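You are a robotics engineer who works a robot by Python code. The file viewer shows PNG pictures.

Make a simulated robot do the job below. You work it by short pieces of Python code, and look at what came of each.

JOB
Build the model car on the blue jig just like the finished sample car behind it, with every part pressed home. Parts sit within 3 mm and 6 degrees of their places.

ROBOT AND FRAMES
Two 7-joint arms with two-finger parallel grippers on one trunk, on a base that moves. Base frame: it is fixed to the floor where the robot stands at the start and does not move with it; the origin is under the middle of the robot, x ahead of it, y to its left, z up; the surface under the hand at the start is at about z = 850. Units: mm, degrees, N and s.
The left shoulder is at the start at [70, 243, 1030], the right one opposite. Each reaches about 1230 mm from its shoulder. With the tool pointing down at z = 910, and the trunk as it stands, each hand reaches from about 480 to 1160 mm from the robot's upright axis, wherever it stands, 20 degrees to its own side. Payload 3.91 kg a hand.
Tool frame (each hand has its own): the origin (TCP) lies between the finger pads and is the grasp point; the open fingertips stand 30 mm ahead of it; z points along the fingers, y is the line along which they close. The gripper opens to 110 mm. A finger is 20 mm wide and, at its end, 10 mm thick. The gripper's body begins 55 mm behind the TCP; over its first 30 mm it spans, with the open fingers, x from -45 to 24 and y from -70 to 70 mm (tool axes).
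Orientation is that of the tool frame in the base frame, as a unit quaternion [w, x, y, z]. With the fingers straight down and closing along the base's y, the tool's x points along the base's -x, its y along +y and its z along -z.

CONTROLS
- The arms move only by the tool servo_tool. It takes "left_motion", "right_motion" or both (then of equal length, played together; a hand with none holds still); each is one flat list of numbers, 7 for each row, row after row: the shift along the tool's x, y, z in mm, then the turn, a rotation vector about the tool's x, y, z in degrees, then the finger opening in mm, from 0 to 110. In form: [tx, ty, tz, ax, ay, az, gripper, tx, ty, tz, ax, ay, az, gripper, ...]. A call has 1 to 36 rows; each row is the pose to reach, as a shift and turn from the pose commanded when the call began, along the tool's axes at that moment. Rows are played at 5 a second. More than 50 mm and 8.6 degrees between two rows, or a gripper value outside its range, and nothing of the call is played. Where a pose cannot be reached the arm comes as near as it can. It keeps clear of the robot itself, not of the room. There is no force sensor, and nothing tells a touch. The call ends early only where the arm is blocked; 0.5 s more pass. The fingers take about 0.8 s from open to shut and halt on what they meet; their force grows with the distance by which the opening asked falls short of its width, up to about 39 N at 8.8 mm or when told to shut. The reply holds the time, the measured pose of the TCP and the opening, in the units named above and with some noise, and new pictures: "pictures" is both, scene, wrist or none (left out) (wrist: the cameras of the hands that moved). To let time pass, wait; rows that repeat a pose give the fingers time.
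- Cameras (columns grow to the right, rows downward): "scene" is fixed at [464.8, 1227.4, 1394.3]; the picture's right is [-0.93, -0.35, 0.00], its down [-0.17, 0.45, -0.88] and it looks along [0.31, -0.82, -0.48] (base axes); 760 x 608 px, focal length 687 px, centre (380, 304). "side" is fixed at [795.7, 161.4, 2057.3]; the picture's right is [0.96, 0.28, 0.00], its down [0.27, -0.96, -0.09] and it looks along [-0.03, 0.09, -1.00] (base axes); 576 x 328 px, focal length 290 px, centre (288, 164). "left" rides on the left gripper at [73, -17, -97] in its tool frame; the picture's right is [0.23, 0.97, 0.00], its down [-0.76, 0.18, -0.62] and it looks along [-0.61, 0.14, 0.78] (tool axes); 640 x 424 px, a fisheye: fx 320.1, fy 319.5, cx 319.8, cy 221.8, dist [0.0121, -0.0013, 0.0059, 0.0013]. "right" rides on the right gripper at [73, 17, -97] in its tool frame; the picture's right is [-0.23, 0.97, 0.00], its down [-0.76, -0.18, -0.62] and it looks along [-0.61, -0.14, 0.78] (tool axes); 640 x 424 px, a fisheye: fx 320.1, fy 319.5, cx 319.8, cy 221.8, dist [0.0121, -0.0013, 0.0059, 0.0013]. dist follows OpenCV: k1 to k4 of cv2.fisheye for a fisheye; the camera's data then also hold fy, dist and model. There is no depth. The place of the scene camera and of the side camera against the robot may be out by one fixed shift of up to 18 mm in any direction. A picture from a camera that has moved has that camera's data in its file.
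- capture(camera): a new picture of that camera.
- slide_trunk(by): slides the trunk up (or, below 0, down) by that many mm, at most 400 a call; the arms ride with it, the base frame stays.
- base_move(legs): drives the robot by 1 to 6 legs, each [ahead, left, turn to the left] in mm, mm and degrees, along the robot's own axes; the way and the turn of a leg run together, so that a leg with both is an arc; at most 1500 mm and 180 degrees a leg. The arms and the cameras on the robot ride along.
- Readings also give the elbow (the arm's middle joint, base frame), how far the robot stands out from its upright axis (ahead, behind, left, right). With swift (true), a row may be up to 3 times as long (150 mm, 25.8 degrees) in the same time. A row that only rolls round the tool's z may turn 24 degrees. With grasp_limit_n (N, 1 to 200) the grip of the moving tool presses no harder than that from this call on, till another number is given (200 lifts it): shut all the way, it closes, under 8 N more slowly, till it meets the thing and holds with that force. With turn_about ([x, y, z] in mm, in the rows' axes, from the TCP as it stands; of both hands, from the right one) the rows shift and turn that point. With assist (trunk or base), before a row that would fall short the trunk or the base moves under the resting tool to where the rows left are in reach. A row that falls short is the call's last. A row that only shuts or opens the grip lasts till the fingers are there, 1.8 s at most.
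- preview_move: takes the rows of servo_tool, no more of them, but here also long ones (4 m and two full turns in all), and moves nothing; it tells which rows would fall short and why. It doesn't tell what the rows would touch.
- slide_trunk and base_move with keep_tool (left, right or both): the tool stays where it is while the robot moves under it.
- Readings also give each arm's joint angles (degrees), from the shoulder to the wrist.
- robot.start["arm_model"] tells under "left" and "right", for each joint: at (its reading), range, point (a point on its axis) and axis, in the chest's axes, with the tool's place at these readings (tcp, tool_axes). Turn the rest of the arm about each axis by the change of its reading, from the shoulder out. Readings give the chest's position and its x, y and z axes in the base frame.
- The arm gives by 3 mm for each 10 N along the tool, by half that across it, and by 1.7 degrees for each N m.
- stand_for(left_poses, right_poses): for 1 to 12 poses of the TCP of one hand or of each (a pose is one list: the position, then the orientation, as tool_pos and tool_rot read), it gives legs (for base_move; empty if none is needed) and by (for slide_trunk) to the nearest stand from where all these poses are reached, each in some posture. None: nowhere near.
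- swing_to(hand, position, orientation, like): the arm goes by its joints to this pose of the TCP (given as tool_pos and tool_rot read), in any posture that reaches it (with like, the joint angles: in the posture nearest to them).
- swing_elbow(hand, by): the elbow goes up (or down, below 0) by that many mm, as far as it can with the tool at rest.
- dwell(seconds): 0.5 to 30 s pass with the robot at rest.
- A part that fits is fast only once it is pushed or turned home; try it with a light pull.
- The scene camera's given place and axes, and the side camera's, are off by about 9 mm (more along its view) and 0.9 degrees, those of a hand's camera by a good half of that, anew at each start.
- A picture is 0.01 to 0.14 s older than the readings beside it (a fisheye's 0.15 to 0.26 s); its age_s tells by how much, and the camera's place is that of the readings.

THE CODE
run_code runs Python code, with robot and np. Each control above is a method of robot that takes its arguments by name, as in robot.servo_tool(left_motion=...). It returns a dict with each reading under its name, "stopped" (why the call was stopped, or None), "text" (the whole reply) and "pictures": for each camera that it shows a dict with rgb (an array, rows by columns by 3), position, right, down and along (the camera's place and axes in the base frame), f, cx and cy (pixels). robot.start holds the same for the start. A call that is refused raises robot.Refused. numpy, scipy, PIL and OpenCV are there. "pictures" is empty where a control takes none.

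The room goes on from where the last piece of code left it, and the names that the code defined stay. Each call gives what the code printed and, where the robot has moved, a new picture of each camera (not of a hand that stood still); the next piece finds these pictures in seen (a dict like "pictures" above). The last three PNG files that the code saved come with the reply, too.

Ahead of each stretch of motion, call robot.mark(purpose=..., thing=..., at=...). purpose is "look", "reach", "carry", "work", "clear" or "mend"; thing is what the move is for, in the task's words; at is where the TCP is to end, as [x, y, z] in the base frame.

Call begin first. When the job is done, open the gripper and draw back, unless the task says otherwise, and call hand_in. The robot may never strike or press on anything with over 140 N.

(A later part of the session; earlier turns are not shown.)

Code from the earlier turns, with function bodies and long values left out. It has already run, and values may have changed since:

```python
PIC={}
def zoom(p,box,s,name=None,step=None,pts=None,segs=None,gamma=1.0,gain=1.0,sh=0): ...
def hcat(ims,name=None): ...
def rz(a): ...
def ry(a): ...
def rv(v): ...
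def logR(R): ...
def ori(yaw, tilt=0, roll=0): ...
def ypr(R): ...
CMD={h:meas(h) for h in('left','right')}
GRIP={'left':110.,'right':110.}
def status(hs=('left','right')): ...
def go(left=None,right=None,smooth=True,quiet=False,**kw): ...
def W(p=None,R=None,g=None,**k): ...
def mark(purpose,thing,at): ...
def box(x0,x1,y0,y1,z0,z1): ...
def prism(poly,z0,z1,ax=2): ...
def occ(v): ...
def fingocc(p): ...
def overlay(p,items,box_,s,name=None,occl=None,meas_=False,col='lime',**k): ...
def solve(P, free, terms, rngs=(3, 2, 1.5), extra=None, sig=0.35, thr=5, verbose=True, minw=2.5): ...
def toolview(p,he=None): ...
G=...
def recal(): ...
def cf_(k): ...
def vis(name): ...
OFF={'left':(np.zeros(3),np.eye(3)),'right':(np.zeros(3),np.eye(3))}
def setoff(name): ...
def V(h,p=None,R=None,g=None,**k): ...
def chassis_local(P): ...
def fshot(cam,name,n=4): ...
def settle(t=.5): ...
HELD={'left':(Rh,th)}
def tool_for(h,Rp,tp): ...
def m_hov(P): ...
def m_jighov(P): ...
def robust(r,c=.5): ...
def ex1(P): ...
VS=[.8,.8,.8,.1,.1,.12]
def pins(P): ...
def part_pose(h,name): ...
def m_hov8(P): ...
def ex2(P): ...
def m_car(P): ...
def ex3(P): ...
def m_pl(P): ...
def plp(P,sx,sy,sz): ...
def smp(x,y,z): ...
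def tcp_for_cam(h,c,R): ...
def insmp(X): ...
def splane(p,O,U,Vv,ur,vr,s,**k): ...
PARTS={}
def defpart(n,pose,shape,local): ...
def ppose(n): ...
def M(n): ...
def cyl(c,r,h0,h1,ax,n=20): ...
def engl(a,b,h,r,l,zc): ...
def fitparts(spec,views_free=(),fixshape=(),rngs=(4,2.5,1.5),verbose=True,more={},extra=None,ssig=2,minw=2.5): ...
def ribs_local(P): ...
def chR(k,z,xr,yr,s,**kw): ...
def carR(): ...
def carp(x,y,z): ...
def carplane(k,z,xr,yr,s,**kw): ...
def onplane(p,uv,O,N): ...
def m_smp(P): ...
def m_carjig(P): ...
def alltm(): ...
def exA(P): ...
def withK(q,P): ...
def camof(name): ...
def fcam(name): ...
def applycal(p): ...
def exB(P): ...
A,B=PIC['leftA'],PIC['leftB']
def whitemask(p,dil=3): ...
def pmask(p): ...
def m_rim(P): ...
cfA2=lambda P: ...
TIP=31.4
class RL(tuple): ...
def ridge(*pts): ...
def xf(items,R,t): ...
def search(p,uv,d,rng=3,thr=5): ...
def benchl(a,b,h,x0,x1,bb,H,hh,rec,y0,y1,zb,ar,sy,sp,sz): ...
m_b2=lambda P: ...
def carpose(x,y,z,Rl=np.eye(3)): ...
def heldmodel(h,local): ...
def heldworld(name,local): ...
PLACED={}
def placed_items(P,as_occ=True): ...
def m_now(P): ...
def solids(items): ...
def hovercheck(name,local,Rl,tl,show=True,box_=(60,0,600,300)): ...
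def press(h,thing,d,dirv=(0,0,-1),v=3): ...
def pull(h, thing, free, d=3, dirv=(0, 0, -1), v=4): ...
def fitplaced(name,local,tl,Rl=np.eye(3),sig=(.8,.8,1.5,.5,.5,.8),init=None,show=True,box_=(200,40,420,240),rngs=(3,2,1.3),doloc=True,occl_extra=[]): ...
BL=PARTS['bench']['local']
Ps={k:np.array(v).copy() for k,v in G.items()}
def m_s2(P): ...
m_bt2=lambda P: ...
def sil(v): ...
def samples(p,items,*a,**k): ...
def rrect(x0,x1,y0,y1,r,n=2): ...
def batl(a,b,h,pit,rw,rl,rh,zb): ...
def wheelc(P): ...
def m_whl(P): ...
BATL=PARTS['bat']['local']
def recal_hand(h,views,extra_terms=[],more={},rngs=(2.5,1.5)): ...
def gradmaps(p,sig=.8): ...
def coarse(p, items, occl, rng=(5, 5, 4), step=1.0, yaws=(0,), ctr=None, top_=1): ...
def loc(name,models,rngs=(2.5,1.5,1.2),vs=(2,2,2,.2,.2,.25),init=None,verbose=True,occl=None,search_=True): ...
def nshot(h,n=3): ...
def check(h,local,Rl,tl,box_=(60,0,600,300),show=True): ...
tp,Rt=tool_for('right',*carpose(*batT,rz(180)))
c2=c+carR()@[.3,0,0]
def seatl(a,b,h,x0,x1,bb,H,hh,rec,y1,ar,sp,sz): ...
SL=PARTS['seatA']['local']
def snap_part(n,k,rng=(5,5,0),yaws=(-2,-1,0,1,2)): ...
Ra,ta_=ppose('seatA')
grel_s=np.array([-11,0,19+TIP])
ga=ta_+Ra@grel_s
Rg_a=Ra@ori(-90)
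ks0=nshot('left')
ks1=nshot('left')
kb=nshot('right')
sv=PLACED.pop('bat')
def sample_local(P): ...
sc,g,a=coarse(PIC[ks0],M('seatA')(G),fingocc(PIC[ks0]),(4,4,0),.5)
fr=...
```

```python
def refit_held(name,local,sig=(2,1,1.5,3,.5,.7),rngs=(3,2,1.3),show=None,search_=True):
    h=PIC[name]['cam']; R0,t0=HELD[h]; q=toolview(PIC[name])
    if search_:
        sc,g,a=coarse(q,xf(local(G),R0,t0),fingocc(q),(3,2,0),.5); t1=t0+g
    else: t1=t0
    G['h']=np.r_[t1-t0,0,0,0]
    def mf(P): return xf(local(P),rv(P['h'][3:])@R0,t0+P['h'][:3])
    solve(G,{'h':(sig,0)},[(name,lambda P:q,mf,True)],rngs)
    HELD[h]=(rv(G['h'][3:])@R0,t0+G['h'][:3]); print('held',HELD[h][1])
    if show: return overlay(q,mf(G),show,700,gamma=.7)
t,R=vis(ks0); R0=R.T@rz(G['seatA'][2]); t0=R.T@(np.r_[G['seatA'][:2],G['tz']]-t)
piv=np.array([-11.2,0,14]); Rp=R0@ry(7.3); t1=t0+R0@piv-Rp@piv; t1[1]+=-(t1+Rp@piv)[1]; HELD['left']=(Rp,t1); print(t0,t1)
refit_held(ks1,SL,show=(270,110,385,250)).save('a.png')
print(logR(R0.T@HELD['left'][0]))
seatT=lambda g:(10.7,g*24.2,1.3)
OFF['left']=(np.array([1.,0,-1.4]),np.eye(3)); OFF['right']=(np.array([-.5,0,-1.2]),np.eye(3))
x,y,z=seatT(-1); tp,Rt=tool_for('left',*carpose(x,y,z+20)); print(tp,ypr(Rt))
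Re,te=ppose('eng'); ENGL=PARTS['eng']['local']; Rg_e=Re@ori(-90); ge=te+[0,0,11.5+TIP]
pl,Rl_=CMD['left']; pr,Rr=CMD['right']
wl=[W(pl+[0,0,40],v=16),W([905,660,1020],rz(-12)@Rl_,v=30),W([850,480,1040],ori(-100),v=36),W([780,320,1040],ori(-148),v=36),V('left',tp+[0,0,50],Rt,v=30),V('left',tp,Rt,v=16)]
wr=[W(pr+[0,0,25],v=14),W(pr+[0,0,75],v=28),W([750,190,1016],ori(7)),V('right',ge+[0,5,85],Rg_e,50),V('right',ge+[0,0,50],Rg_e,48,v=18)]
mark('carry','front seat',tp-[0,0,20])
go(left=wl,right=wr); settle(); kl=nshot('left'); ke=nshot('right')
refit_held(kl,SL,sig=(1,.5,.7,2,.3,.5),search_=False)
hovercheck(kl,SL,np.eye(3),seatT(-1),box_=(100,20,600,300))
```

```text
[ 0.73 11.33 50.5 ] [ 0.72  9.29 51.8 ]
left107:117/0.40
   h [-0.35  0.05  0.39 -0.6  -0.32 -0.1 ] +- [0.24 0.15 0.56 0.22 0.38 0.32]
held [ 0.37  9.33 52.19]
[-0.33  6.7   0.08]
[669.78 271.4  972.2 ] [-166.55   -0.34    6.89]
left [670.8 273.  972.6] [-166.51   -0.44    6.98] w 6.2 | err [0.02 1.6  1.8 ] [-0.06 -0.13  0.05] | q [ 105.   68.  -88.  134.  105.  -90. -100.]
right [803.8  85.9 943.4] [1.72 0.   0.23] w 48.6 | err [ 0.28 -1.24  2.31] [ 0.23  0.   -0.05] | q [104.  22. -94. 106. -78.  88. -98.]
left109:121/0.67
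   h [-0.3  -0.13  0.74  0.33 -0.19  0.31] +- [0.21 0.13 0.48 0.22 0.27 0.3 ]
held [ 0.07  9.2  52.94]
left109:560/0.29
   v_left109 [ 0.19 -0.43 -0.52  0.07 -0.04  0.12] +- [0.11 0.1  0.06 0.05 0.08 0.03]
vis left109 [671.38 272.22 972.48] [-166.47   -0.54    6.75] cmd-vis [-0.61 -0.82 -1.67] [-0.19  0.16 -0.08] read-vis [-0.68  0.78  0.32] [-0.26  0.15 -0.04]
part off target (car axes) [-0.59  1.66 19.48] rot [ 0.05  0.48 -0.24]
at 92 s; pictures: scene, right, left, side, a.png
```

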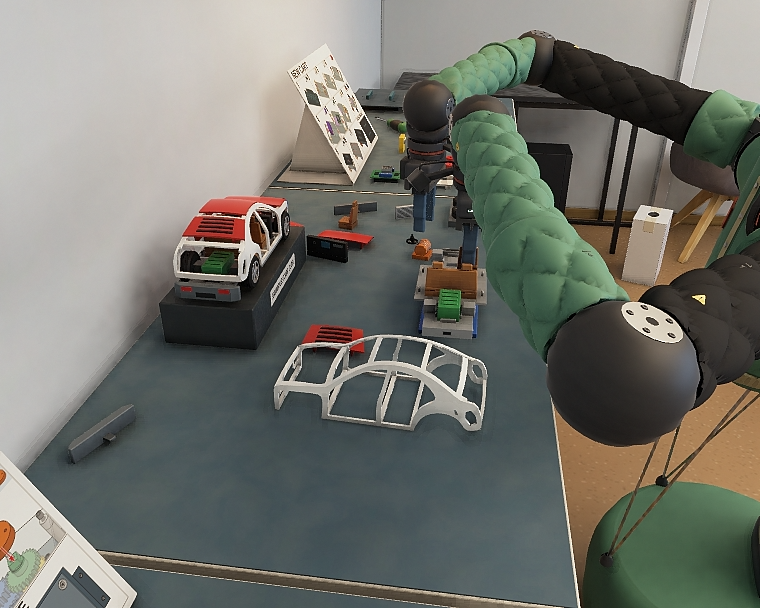

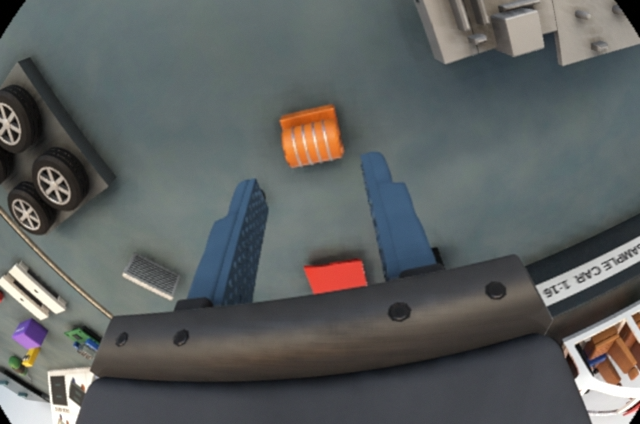

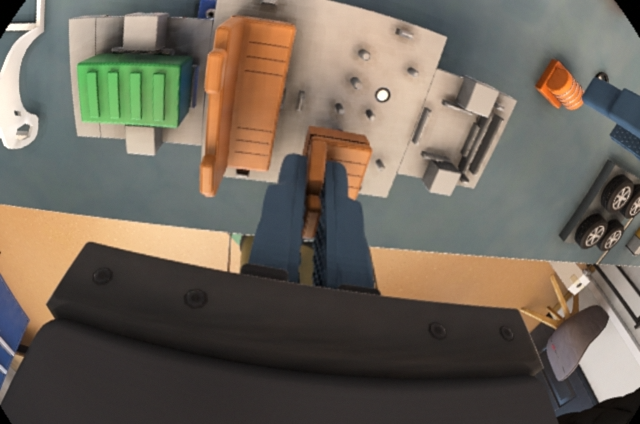

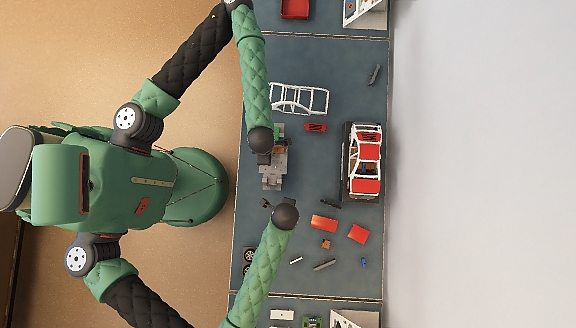

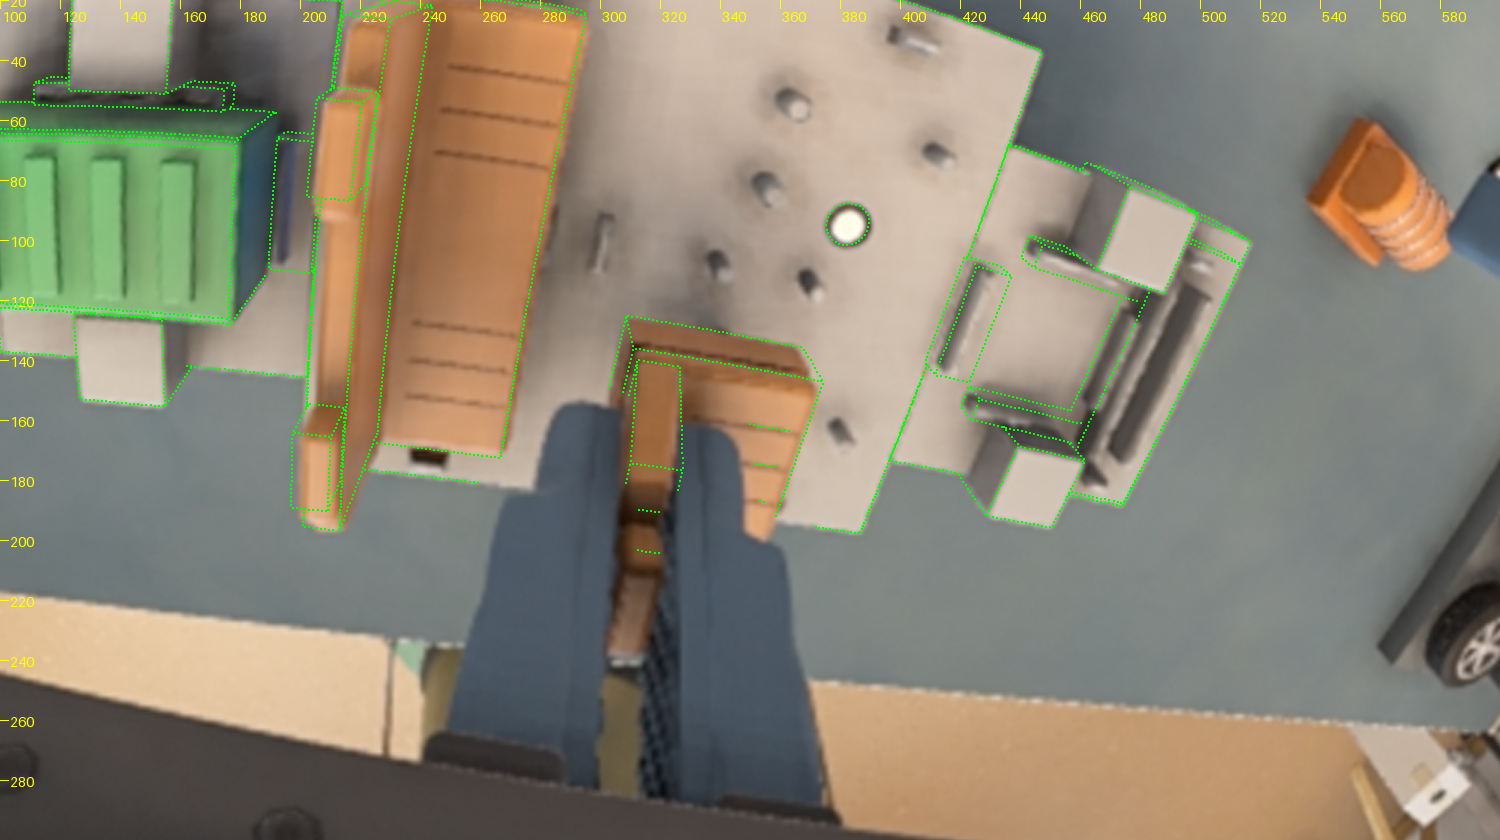

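```python
import inspect
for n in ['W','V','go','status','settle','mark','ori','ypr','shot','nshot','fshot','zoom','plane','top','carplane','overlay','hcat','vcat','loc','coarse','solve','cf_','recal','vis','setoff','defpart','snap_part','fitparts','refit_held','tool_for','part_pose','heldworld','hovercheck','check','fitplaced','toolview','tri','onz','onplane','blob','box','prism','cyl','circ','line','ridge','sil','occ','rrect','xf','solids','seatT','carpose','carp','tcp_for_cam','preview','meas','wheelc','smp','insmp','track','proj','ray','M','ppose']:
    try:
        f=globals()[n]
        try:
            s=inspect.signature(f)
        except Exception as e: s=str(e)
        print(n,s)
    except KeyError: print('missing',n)
print(G.keys()); print(OFF); print(CMD); print(GRIP)
status()
print(list(PIC.keys()))
```

```text
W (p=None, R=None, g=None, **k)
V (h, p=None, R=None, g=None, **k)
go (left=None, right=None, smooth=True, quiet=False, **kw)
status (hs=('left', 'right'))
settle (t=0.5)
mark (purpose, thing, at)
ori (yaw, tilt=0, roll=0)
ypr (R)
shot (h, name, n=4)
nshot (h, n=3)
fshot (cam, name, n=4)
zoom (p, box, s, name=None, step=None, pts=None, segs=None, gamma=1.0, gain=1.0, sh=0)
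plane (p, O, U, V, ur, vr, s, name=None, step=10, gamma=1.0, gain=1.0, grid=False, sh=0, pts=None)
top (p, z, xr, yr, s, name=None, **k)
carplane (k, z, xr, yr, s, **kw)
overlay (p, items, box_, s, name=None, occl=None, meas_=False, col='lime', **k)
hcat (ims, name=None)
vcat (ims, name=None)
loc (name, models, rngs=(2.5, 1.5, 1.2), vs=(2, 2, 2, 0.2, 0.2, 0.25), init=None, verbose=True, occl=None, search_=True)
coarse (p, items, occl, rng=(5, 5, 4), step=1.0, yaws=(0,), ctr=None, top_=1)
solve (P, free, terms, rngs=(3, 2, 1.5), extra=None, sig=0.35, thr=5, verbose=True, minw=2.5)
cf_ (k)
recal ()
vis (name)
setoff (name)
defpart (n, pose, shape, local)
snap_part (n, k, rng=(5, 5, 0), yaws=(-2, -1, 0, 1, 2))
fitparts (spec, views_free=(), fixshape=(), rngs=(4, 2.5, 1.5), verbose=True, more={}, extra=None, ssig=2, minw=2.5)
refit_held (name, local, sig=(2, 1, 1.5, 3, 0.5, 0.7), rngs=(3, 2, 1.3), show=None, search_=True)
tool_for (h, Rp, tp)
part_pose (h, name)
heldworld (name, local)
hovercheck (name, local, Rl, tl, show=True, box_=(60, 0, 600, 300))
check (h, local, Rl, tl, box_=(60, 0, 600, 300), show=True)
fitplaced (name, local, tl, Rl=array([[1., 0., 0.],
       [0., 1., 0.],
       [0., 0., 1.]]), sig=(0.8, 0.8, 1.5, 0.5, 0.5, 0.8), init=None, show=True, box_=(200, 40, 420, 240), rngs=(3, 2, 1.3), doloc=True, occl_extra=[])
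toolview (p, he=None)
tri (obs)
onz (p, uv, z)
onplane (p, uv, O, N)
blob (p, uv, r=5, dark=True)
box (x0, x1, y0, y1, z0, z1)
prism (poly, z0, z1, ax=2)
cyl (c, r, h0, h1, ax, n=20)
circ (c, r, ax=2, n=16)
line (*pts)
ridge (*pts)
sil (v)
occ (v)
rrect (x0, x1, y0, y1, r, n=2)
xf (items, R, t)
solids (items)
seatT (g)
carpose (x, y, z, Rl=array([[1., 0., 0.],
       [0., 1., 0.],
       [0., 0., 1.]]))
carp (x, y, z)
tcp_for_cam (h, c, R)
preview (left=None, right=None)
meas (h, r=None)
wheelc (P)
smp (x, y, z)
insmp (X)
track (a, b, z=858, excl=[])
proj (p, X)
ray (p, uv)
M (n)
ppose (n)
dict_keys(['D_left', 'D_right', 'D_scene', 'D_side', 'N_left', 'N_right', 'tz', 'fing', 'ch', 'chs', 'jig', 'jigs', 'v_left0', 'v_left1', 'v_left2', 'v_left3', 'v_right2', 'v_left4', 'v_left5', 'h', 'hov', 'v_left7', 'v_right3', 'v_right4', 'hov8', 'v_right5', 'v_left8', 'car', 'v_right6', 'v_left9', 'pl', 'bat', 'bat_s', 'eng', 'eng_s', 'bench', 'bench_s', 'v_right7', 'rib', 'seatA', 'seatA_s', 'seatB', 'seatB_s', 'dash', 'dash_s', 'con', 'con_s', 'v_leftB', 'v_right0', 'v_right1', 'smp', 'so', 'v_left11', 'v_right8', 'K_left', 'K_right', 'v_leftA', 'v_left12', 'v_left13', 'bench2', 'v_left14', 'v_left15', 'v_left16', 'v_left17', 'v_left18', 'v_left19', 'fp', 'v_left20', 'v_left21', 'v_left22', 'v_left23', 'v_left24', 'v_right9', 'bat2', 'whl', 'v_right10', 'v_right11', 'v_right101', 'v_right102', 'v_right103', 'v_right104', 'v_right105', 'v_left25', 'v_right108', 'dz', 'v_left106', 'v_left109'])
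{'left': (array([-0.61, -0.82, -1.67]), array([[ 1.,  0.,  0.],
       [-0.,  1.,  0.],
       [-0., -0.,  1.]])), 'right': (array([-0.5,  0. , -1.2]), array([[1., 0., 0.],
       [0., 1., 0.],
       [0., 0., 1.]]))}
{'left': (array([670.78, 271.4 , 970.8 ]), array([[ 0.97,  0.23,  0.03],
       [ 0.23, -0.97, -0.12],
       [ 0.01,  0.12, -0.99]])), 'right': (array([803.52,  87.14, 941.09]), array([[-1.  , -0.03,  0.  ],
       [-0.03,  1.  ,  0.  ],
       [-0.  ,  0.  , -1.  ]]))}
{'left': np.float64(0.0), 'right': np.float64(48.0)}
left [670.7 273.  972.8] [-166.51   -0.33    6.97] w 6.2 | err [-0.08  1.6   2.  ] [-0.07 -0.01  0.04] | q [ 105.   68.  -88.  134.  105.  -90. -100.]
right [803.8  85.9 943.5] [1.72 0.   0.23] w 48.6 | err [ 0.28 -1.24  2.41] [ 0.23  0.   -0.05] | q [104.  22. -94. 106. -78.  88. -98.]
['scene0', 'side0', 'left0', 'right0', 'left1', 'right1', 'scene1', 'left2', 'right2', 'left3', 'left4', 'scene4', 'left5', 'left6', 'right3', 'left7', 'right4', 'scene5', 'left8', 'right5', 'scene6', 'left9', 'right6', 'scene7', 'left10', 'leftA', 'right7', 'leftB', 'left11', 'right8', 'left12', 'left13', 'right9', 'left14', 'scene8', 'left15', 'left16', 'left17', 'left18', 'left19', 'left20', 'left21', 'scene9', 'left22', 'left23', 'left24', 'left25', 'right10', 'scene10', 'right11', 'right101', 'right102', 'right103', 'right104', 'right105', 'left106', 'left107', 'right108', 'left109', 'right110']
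at 92 s; pictures: none, as the robot has not moved
```

```python
import linecache
fshot('scene','scene11'); fshot('side','side11')
zoom(PIC['scene11'],(0,100,760,608),1.9,'a.png')
hcat([zoom(PIC['left109'],(0,0,640,424),1.3),zoom(PIC['right110'],(0,0,640,424),1.3)],'b.png')
zoom(PIC['side11'],(180,40,420,280),5,'c.png')
```

```text
at 92 s; pictures: a.png, b.png, c.png
```

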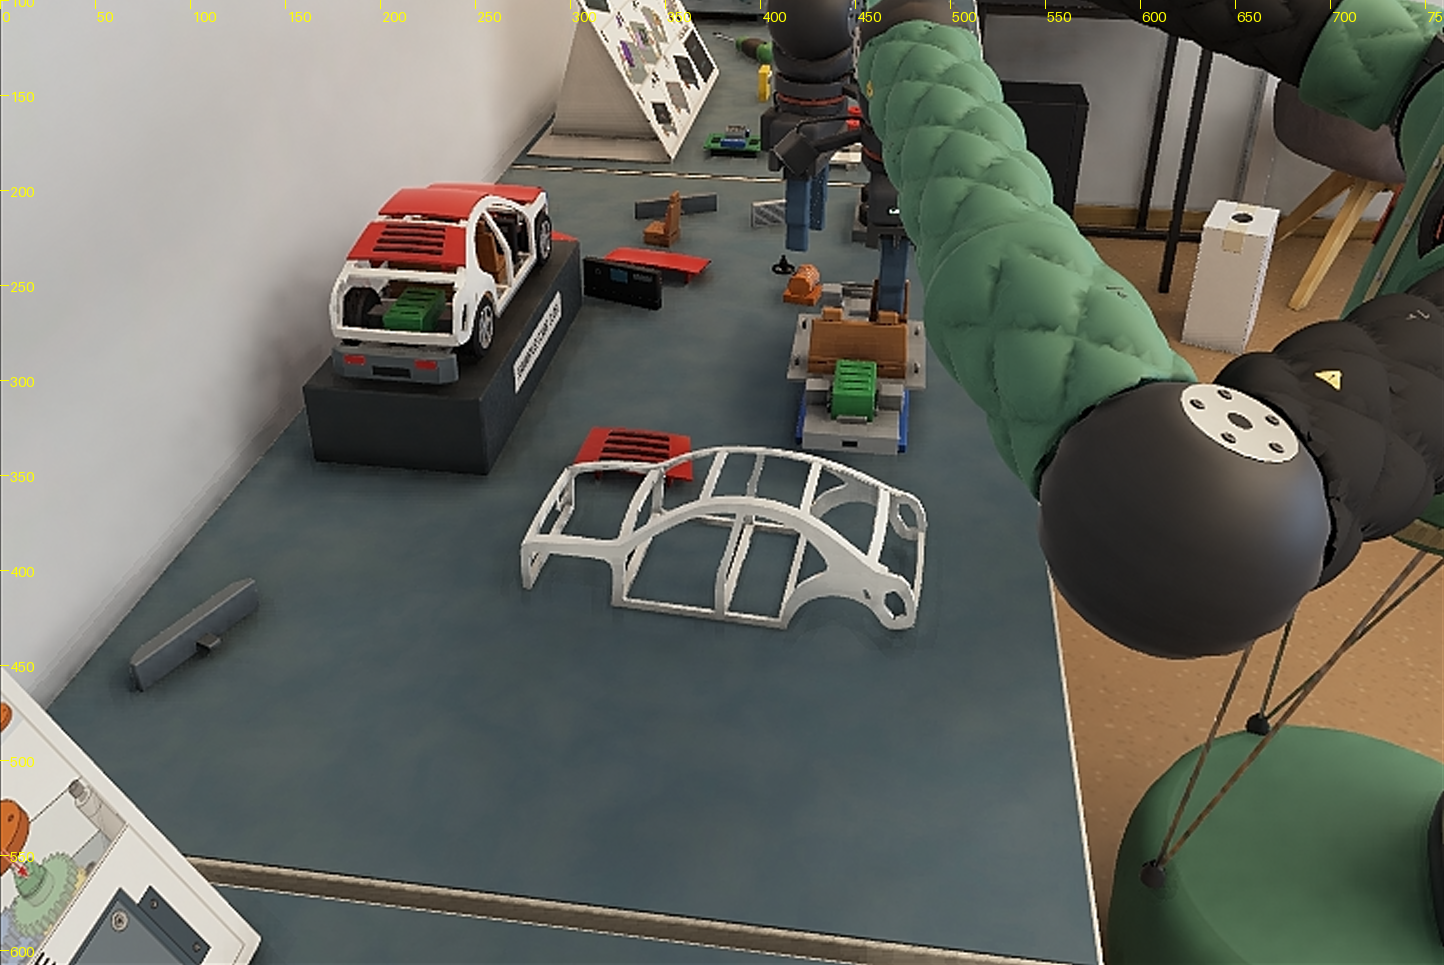

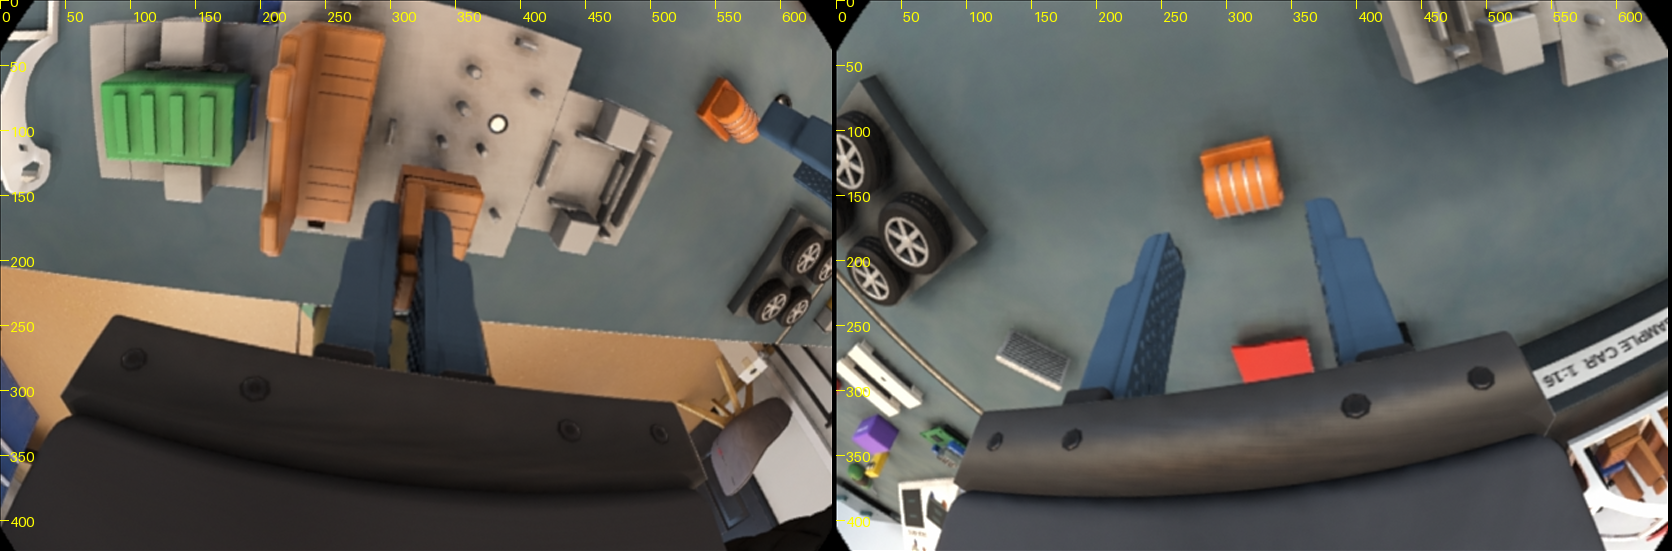

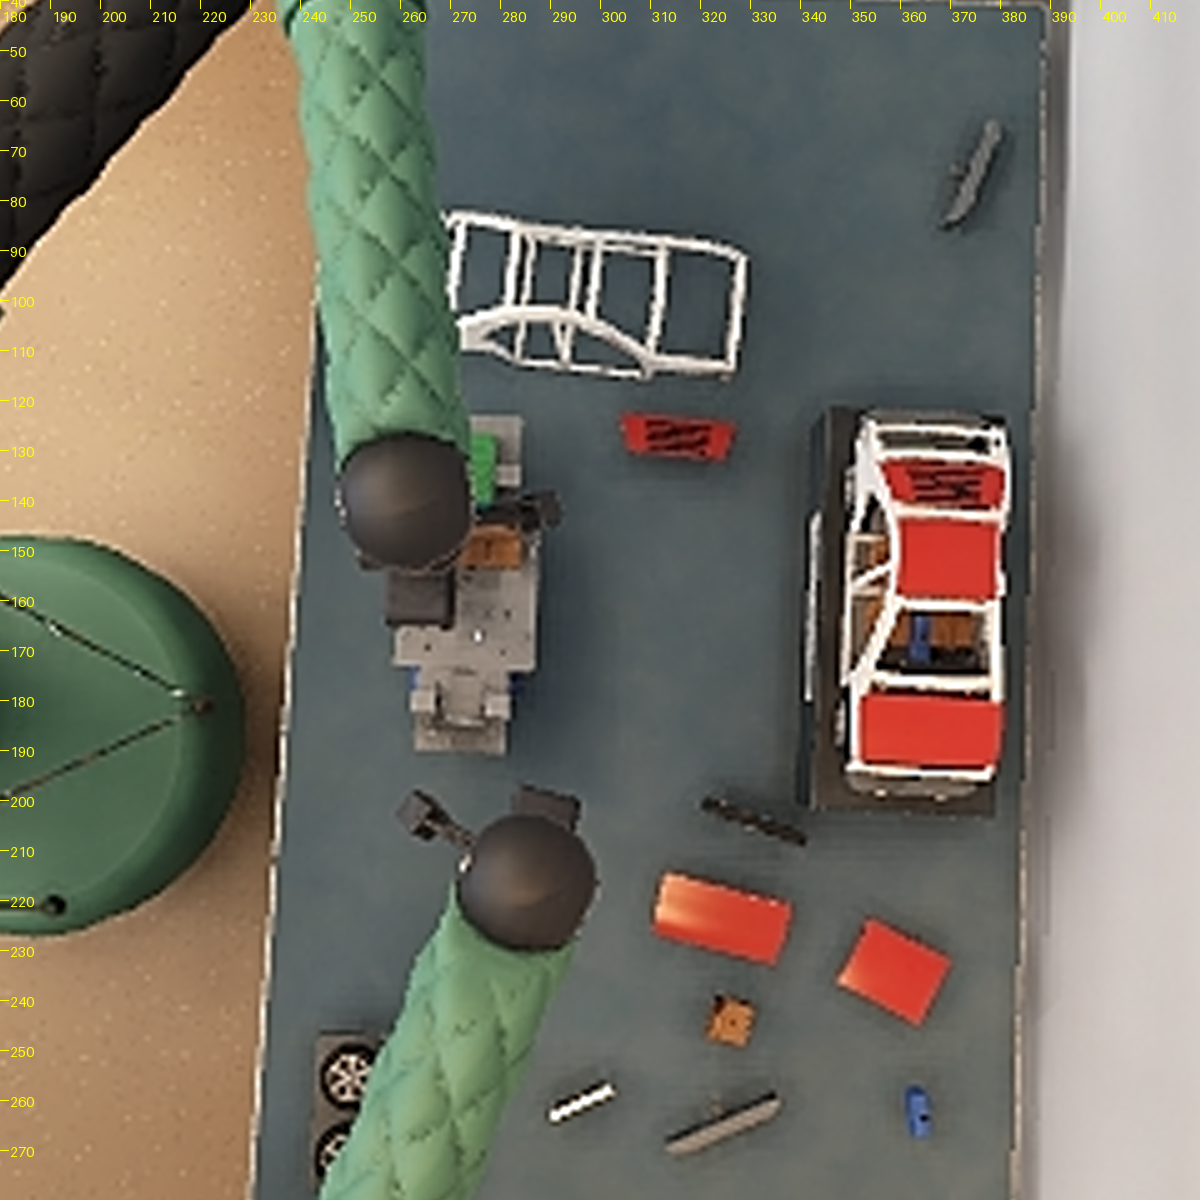

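```python
print(ke,kl,ge,ypr(Rg_e),G['eng'],G['eng_s'],G['tz'],G['car'])
loc(ke,[M('eng'),m_now,m_whl],vs=(2.5,2.5,2.5,.15,.15,.2))
overlay(PIC[ke],M('eng')(G)+m_now(G)+m_whl(G),(0,0,640,260),2.4,'b.png',gamma=.75)
hovercheck(kl,SL,np.eye(3),seatT(-1),box_=(200,40,460,260))
print(HELD['left'])
print(G['chs'],G['rib'])
```

```text
right110 left109 [804.02  87.14 892.29] [ 1.77 -0.    0.  ] [804.02  87.14  91.77] [16.93 16.05  7.36 11.44 15.77 16.85] [849.39] [695.   272.6  900.22  -0.02  -0.03   0.5 ]
right110:100/0.30 right110:218/0.25 right110:79/0.51
   v_right110 [-1.57  0.9  -1.4  -0.23 -0.16 -0.03] +- [0.1  0.08 0.09 0.04 0.08 0.03]
vis right110 [802.69  87.57 943.88] [ 1.68  0.17 -0.09] cmd-vis [ 0.83 -0.43 -2.79] [0.08 0.17 0.08] read-vis [ 1.11 -1.67 -0.38] [0.31 0.18 0.04]
left109:560/0.29
   v_left109 [ 0.19 -0.43 -0.52  0.07 -0.04  0.12] +- [0.11 0.1  0.06 0.05 0.08 0.03]
vis left109 [671.38 272.22 972.48] [-166.47   -0.54    6.75] cmd-vis [-0.61 -0.82 -1.67] [-0.19  0.16 -0.08] read-vis [-0.68  0.78  0.32] [-0.26  0.15 -0.04]
part off target (car axes) [-0.59  1.66 19.48] rot [ 0.05  0.48 -0.24]
(array([[ 0.  ,  1.  ,  0.01],
       [ 0.99, -0.  ,  0.13],
       [ 0.13,  0.01, -0.99]]), array([ 0.07,  9.2 , 52.94]))
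[ 60.71  55.39  35.88  14.39 126.48  89.18   8.8   37.74  20.09  13.78  35.45  12.06   4.22   3.8  108.9  144.95  94.49 127.84  -0.81] [-126.5  -63.3   17.9   63.8  102.8   17.9    2.2    5.5  107.2  116.8    8.    29.5]
at 92 s; pictures: b.png, a.png
```

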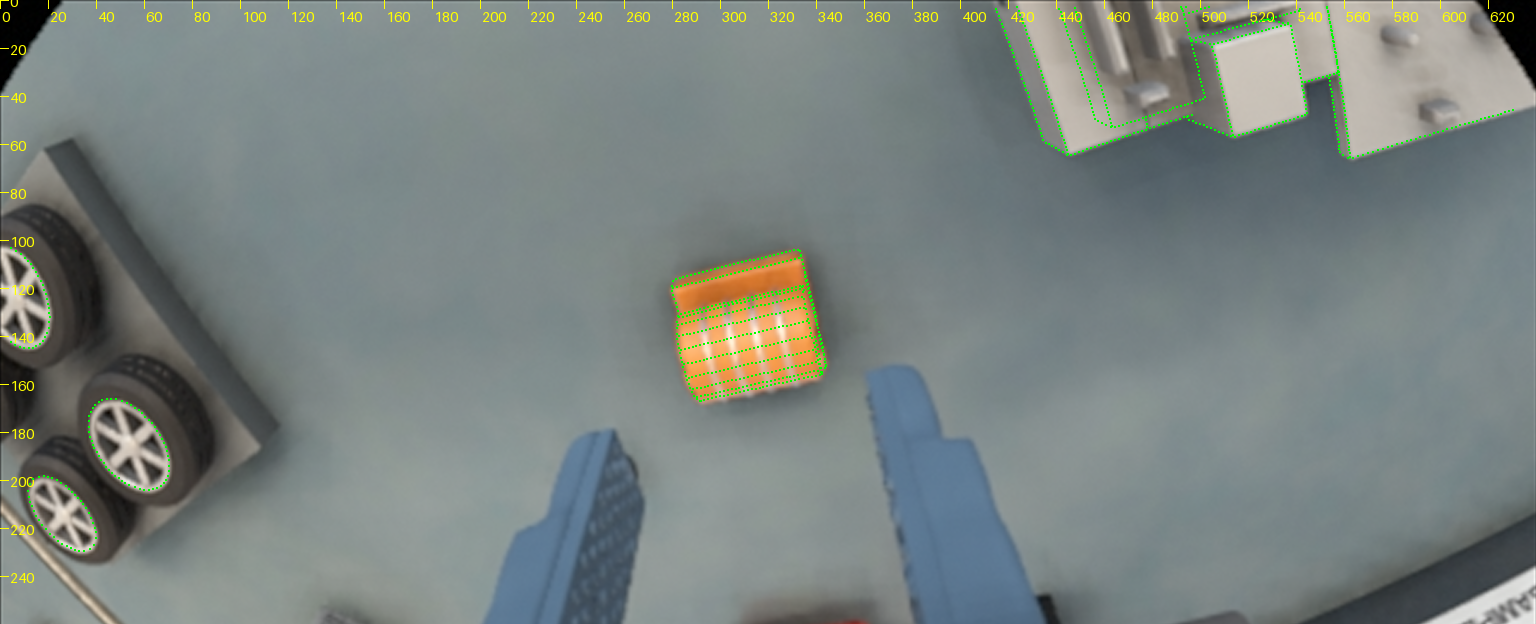

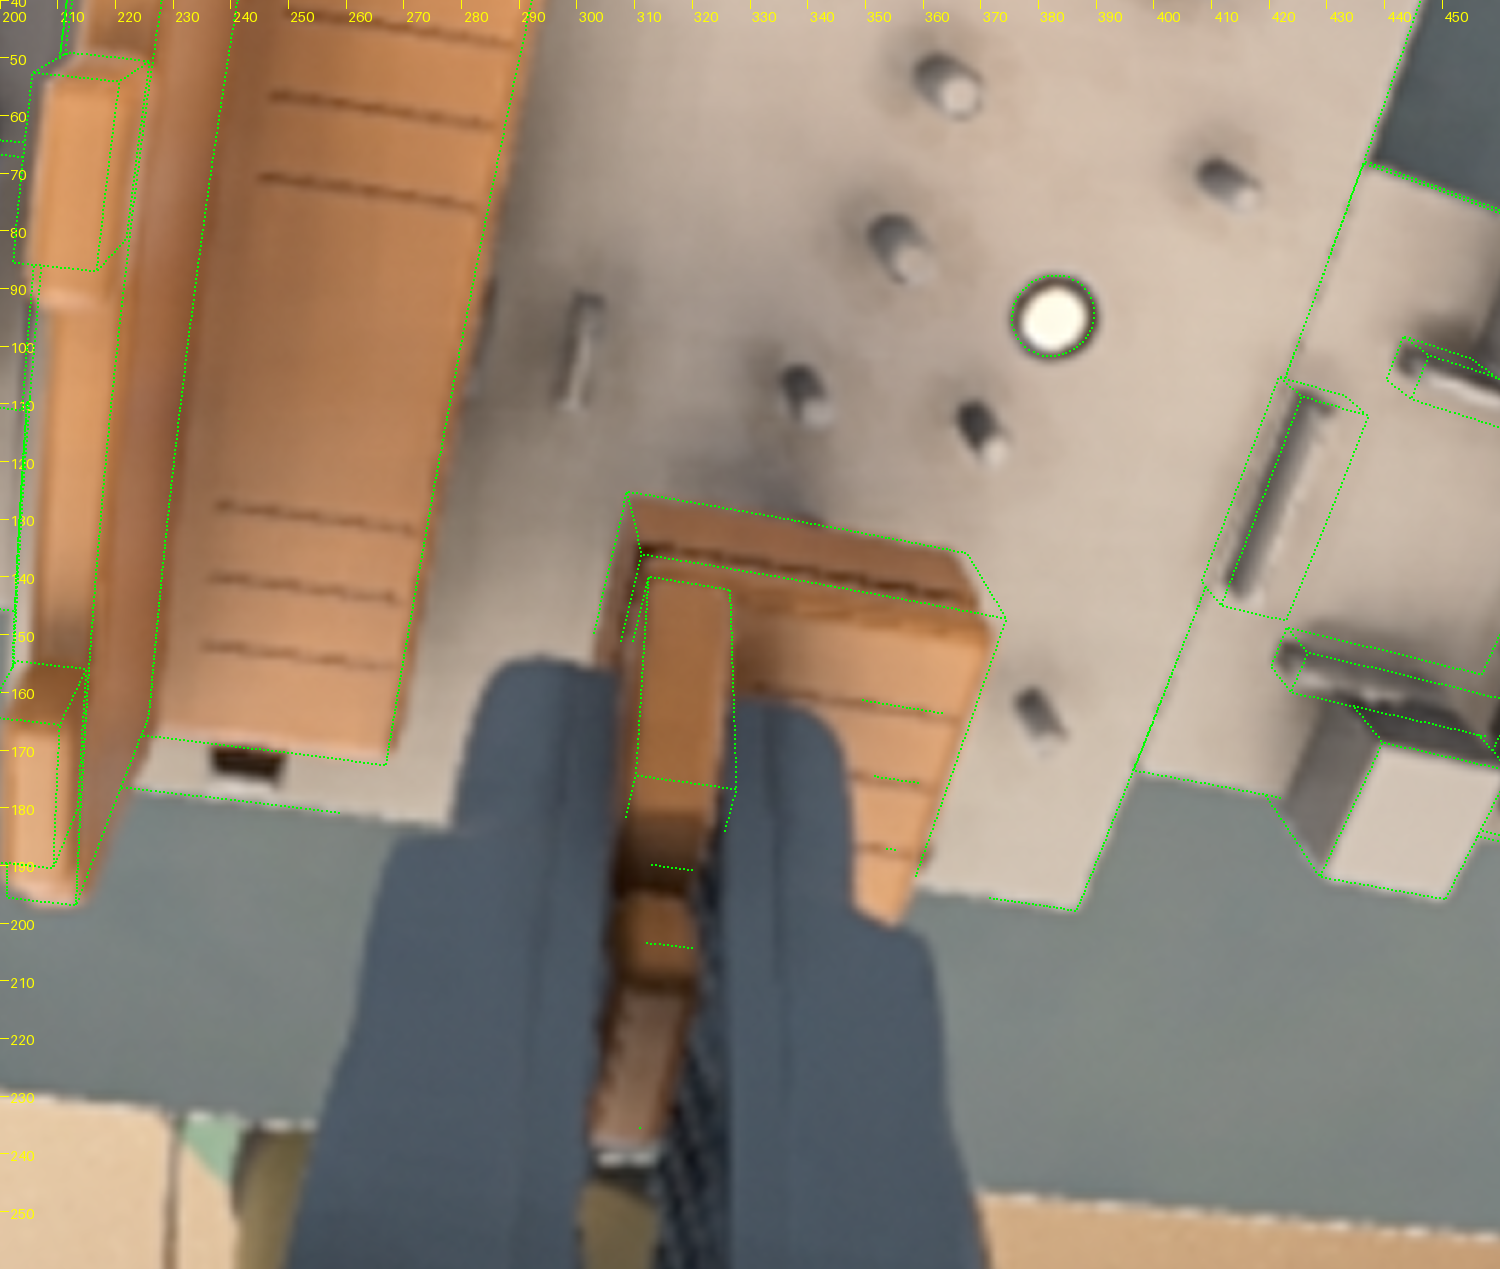

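```python
tp,Rt=tool_for('left',*carpose(*seatT(-1)))
print(tp,ypr(Rt))
mark('carry','front seat (near) onto its pegs; reach for the motor',tp)
go(left=[V('left',tp+[0,0,12],Rt,v=25),V('left',tp+[0,0,0],Rt,v=15)],right=[V('right',ge,Rg_e,v=60)])
mark('reach','motor',ge)
go(right=[W(g=0)],quiet=True)
settle(); status()
k1=nshot('left'); hovercheck(k1,SL,np.eye(3),seatT(-1),box_=(200,40,460,260))
ke2=nshot('right')
```

```text
[669.8  271.66 952.87] [-166.23   -0.49    7.23]
Traceback (most recent call last):
  File "code72", line 4, in <module>
    go(left=[V('left',tp+[0,0,12],Rt,v=25),V('left',tp+[0,0,0],Rt,v=15)],right=[V('right',ge,Rg_e,v=60)])
    ~~^^^^^^^^^^^^^^^^^^^^^^^^^^^^^^^^^^^^^^^^^^^^^^^^^^^^^^^^^^^^^^^^^^^^^^^^^^^^^^^^^^^^^^^^^^^^^^^^^^^
  File "code6", line 48, in go
    r=play(d,**kw)
  File "code6", line 38, in play
    r=robot.servo_tool(**a,**kw); upd(r)
Refused: row 1 steps farther than a row can; nothing moved
at 92 s; pictures: scene, side
```

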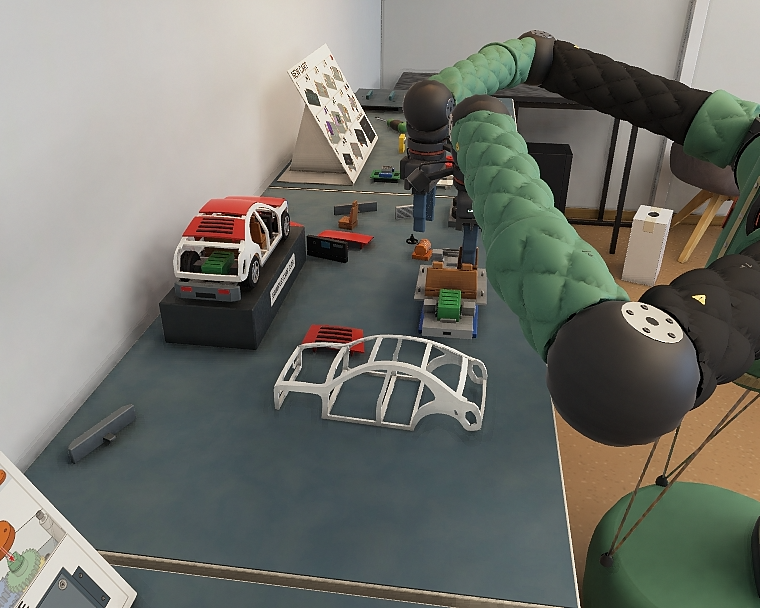

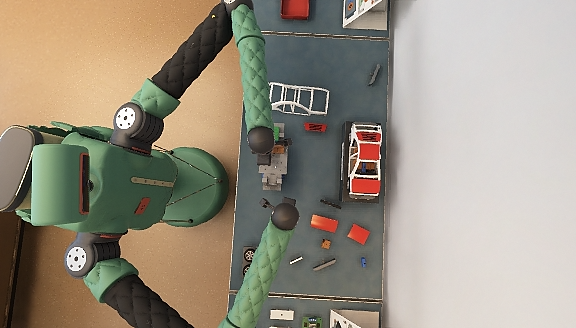

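```python
mark('carry','front seat (near) onto its pegs',tp)
go(left=[V('left',tp+[0,0,12],Rt,v=6),V('left',tp+[0,0,0],Rt,v=4)],right=[V('right',ge+[0,0,15],Rg_e,v=20),V('right',ge,Rg_e,v=10)])
mark('reach','motor',ge)
go(right=[W(g=0)],quiet=True)
settle(); status()
k1=nshot('left'); hovercheck(k1,SL,np.eye(3),seatT(-1),box_=(200,40,460,260))
ke2=nshot('right')
```

```text
left [670.8 271.6 952.6] [-166.4   -0.3    7.2] w 6.2 | err [1.61 0.77 1.41] [ 0.18  0.03 -0.09] | q [ 103.   68.  -88.  134.  103.  -89. -100.]
right [803.4  85.9 889.6] [1.72 0.   0.23] w 48.6 | err [-1.45 -0.82  0.09] [ 0.14 -0.17 -0.13] | q [100.  22. -96. 106. -82.  85. -98.]
left [670.8 271.6 952.4] [-166.4   -0.3    7.2] w 6.2 | err [1.61 0.77 1.21] [ 0.18  0.03 -0.09] | q [ 103.   68.  -89.  134.  103.  -89. -100.]
right [804.2  84.9 889.8] [ 1.72 -0.11  0.12] w 30.6 | err [-0.65 -1.82  0.29] [ 0.03 -0.06 -0.13] | q [100.  22. -96. 106. -82.  85. -98.]
left111:544/0.32
   v_left111 [-0.    0.78  0.31  0.05 -0.05  0.1 ] +- [0.08 0.09 0.06 0.05 0.07 0.02]
vis left111 [670.47 271.01 953.03] [-166.48   -0.55    7.2 ] cmd-vis [-1.28 -0.17 -1.84] [-0.23  0.21  0.17] read-vis [ 0.33  0.59 -0.63] [-0.05  0.24  0.08]
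part off target (car axes) [0.77 0.49 0.16] rot [ 0.06  0.02 -0.25]
at 95 s; pictures: scene, right, left, side, a.png
```

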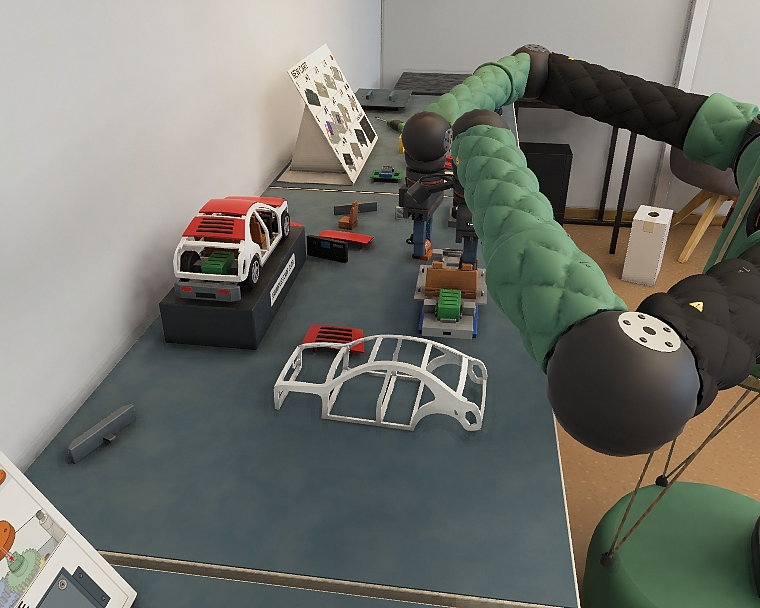

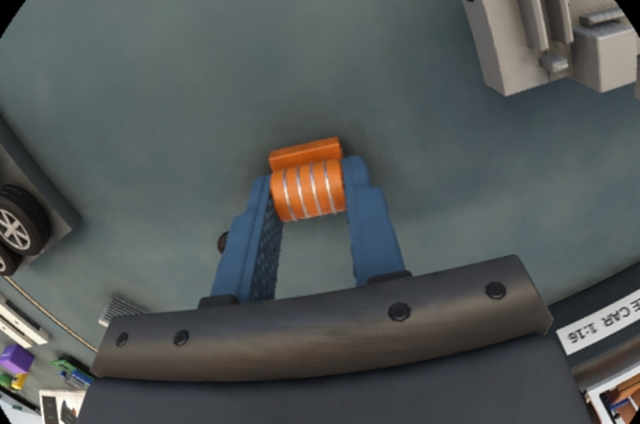

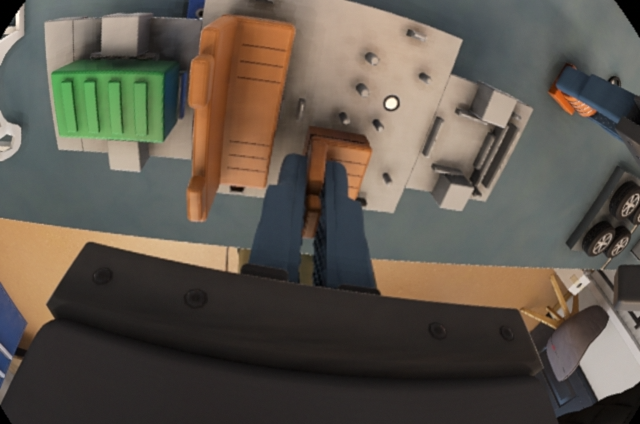

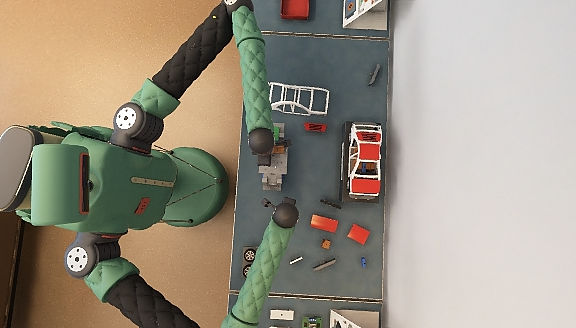

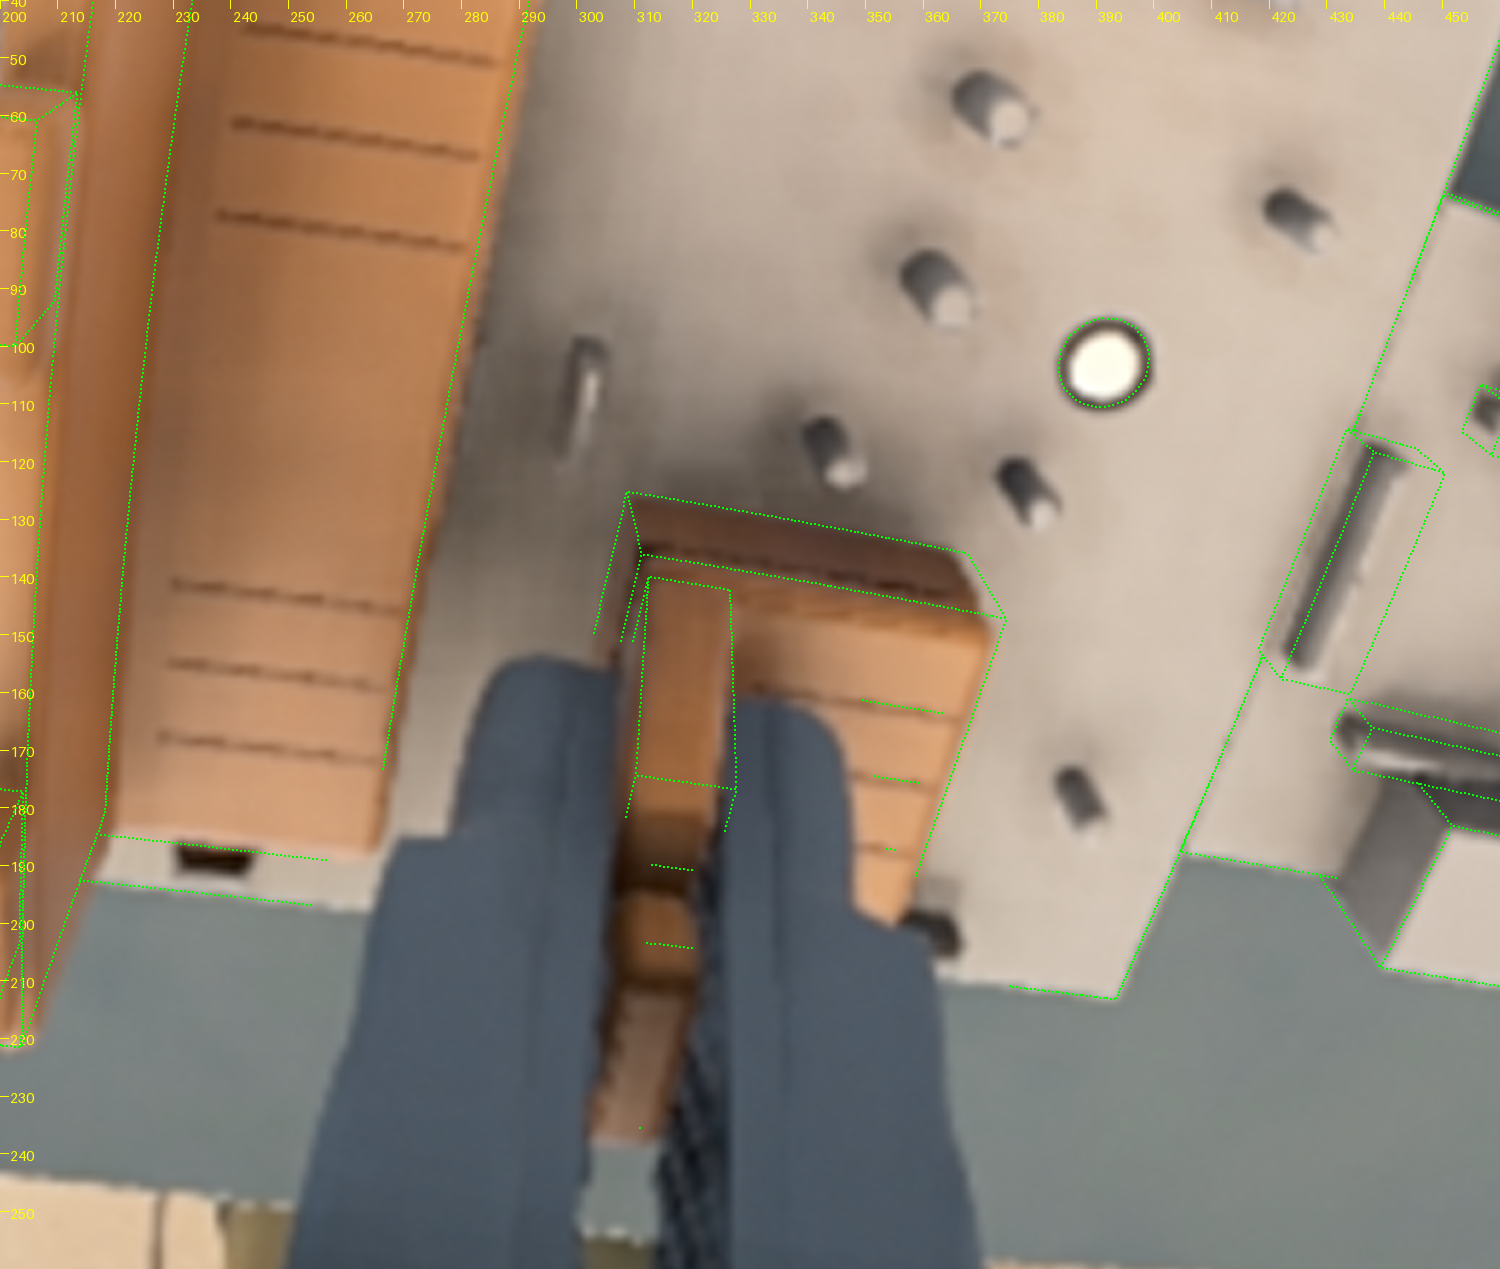

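```python
c0=CMD['left'][0].copy()
mark('work','front seat (near): press home',tp-[0,0,1.5])
go(left=[W(c0+[0,0,-8],v=3)],quiet=True)
settle(); status(['left'])
k2=nshot('left'); 
loc(k2,[m_now],occl=solids(heldworld(k2,SL)),vs=(1.5,1.5,1.5,.15,.15,.2))
H0=HELD['left']
im=refit_held(k2,SL,show=(270,110,400,250)); im.save('b.png')
Rp,tp_=part_pose('left',k2); Rt_,tt=carpose(*seatT(-1)); print(carR().T@(tp_-tt),carR().T@logR(Rp@Rt_.T))
```

```text
left [669.  271.8 952.9] [-166.4    -0.34    7.78] w 6.2 | err [-0.19  0.97  9.71] [-0.38 -0.15 -0.09] | q [ 102.   69.  -88.  134.  103.  -88. -100.]
left113:556/0.33
   v_left113 [ 1.14 -0.56  1.41  0.06 -0.09  0.06] +- [0.08 0.09 0.06 0.05 0.07 0.02]
vis left113 [670.01 271.64 952.23] [-166.35   -0.39    7.69] cmd-vis [-0.82 -0.8  -9.04] [0.29 0.17 0.04] read-vis [-1.01  0.16  0.67] [-0.09  0.02 -0.05]
left113:111/0.49
   h [-0.3   0.14  0.7  -0.12 -0.52 -0.07] +- [0.26 0.17 0.63 0.23 0.36 0.34]
held [-0.23  9.35 53.64]
[ 0.73 -0.21 -1.18] [-0.63 -0.58 -0.12]
at 96 s; pictures: scene, side, b.png
```

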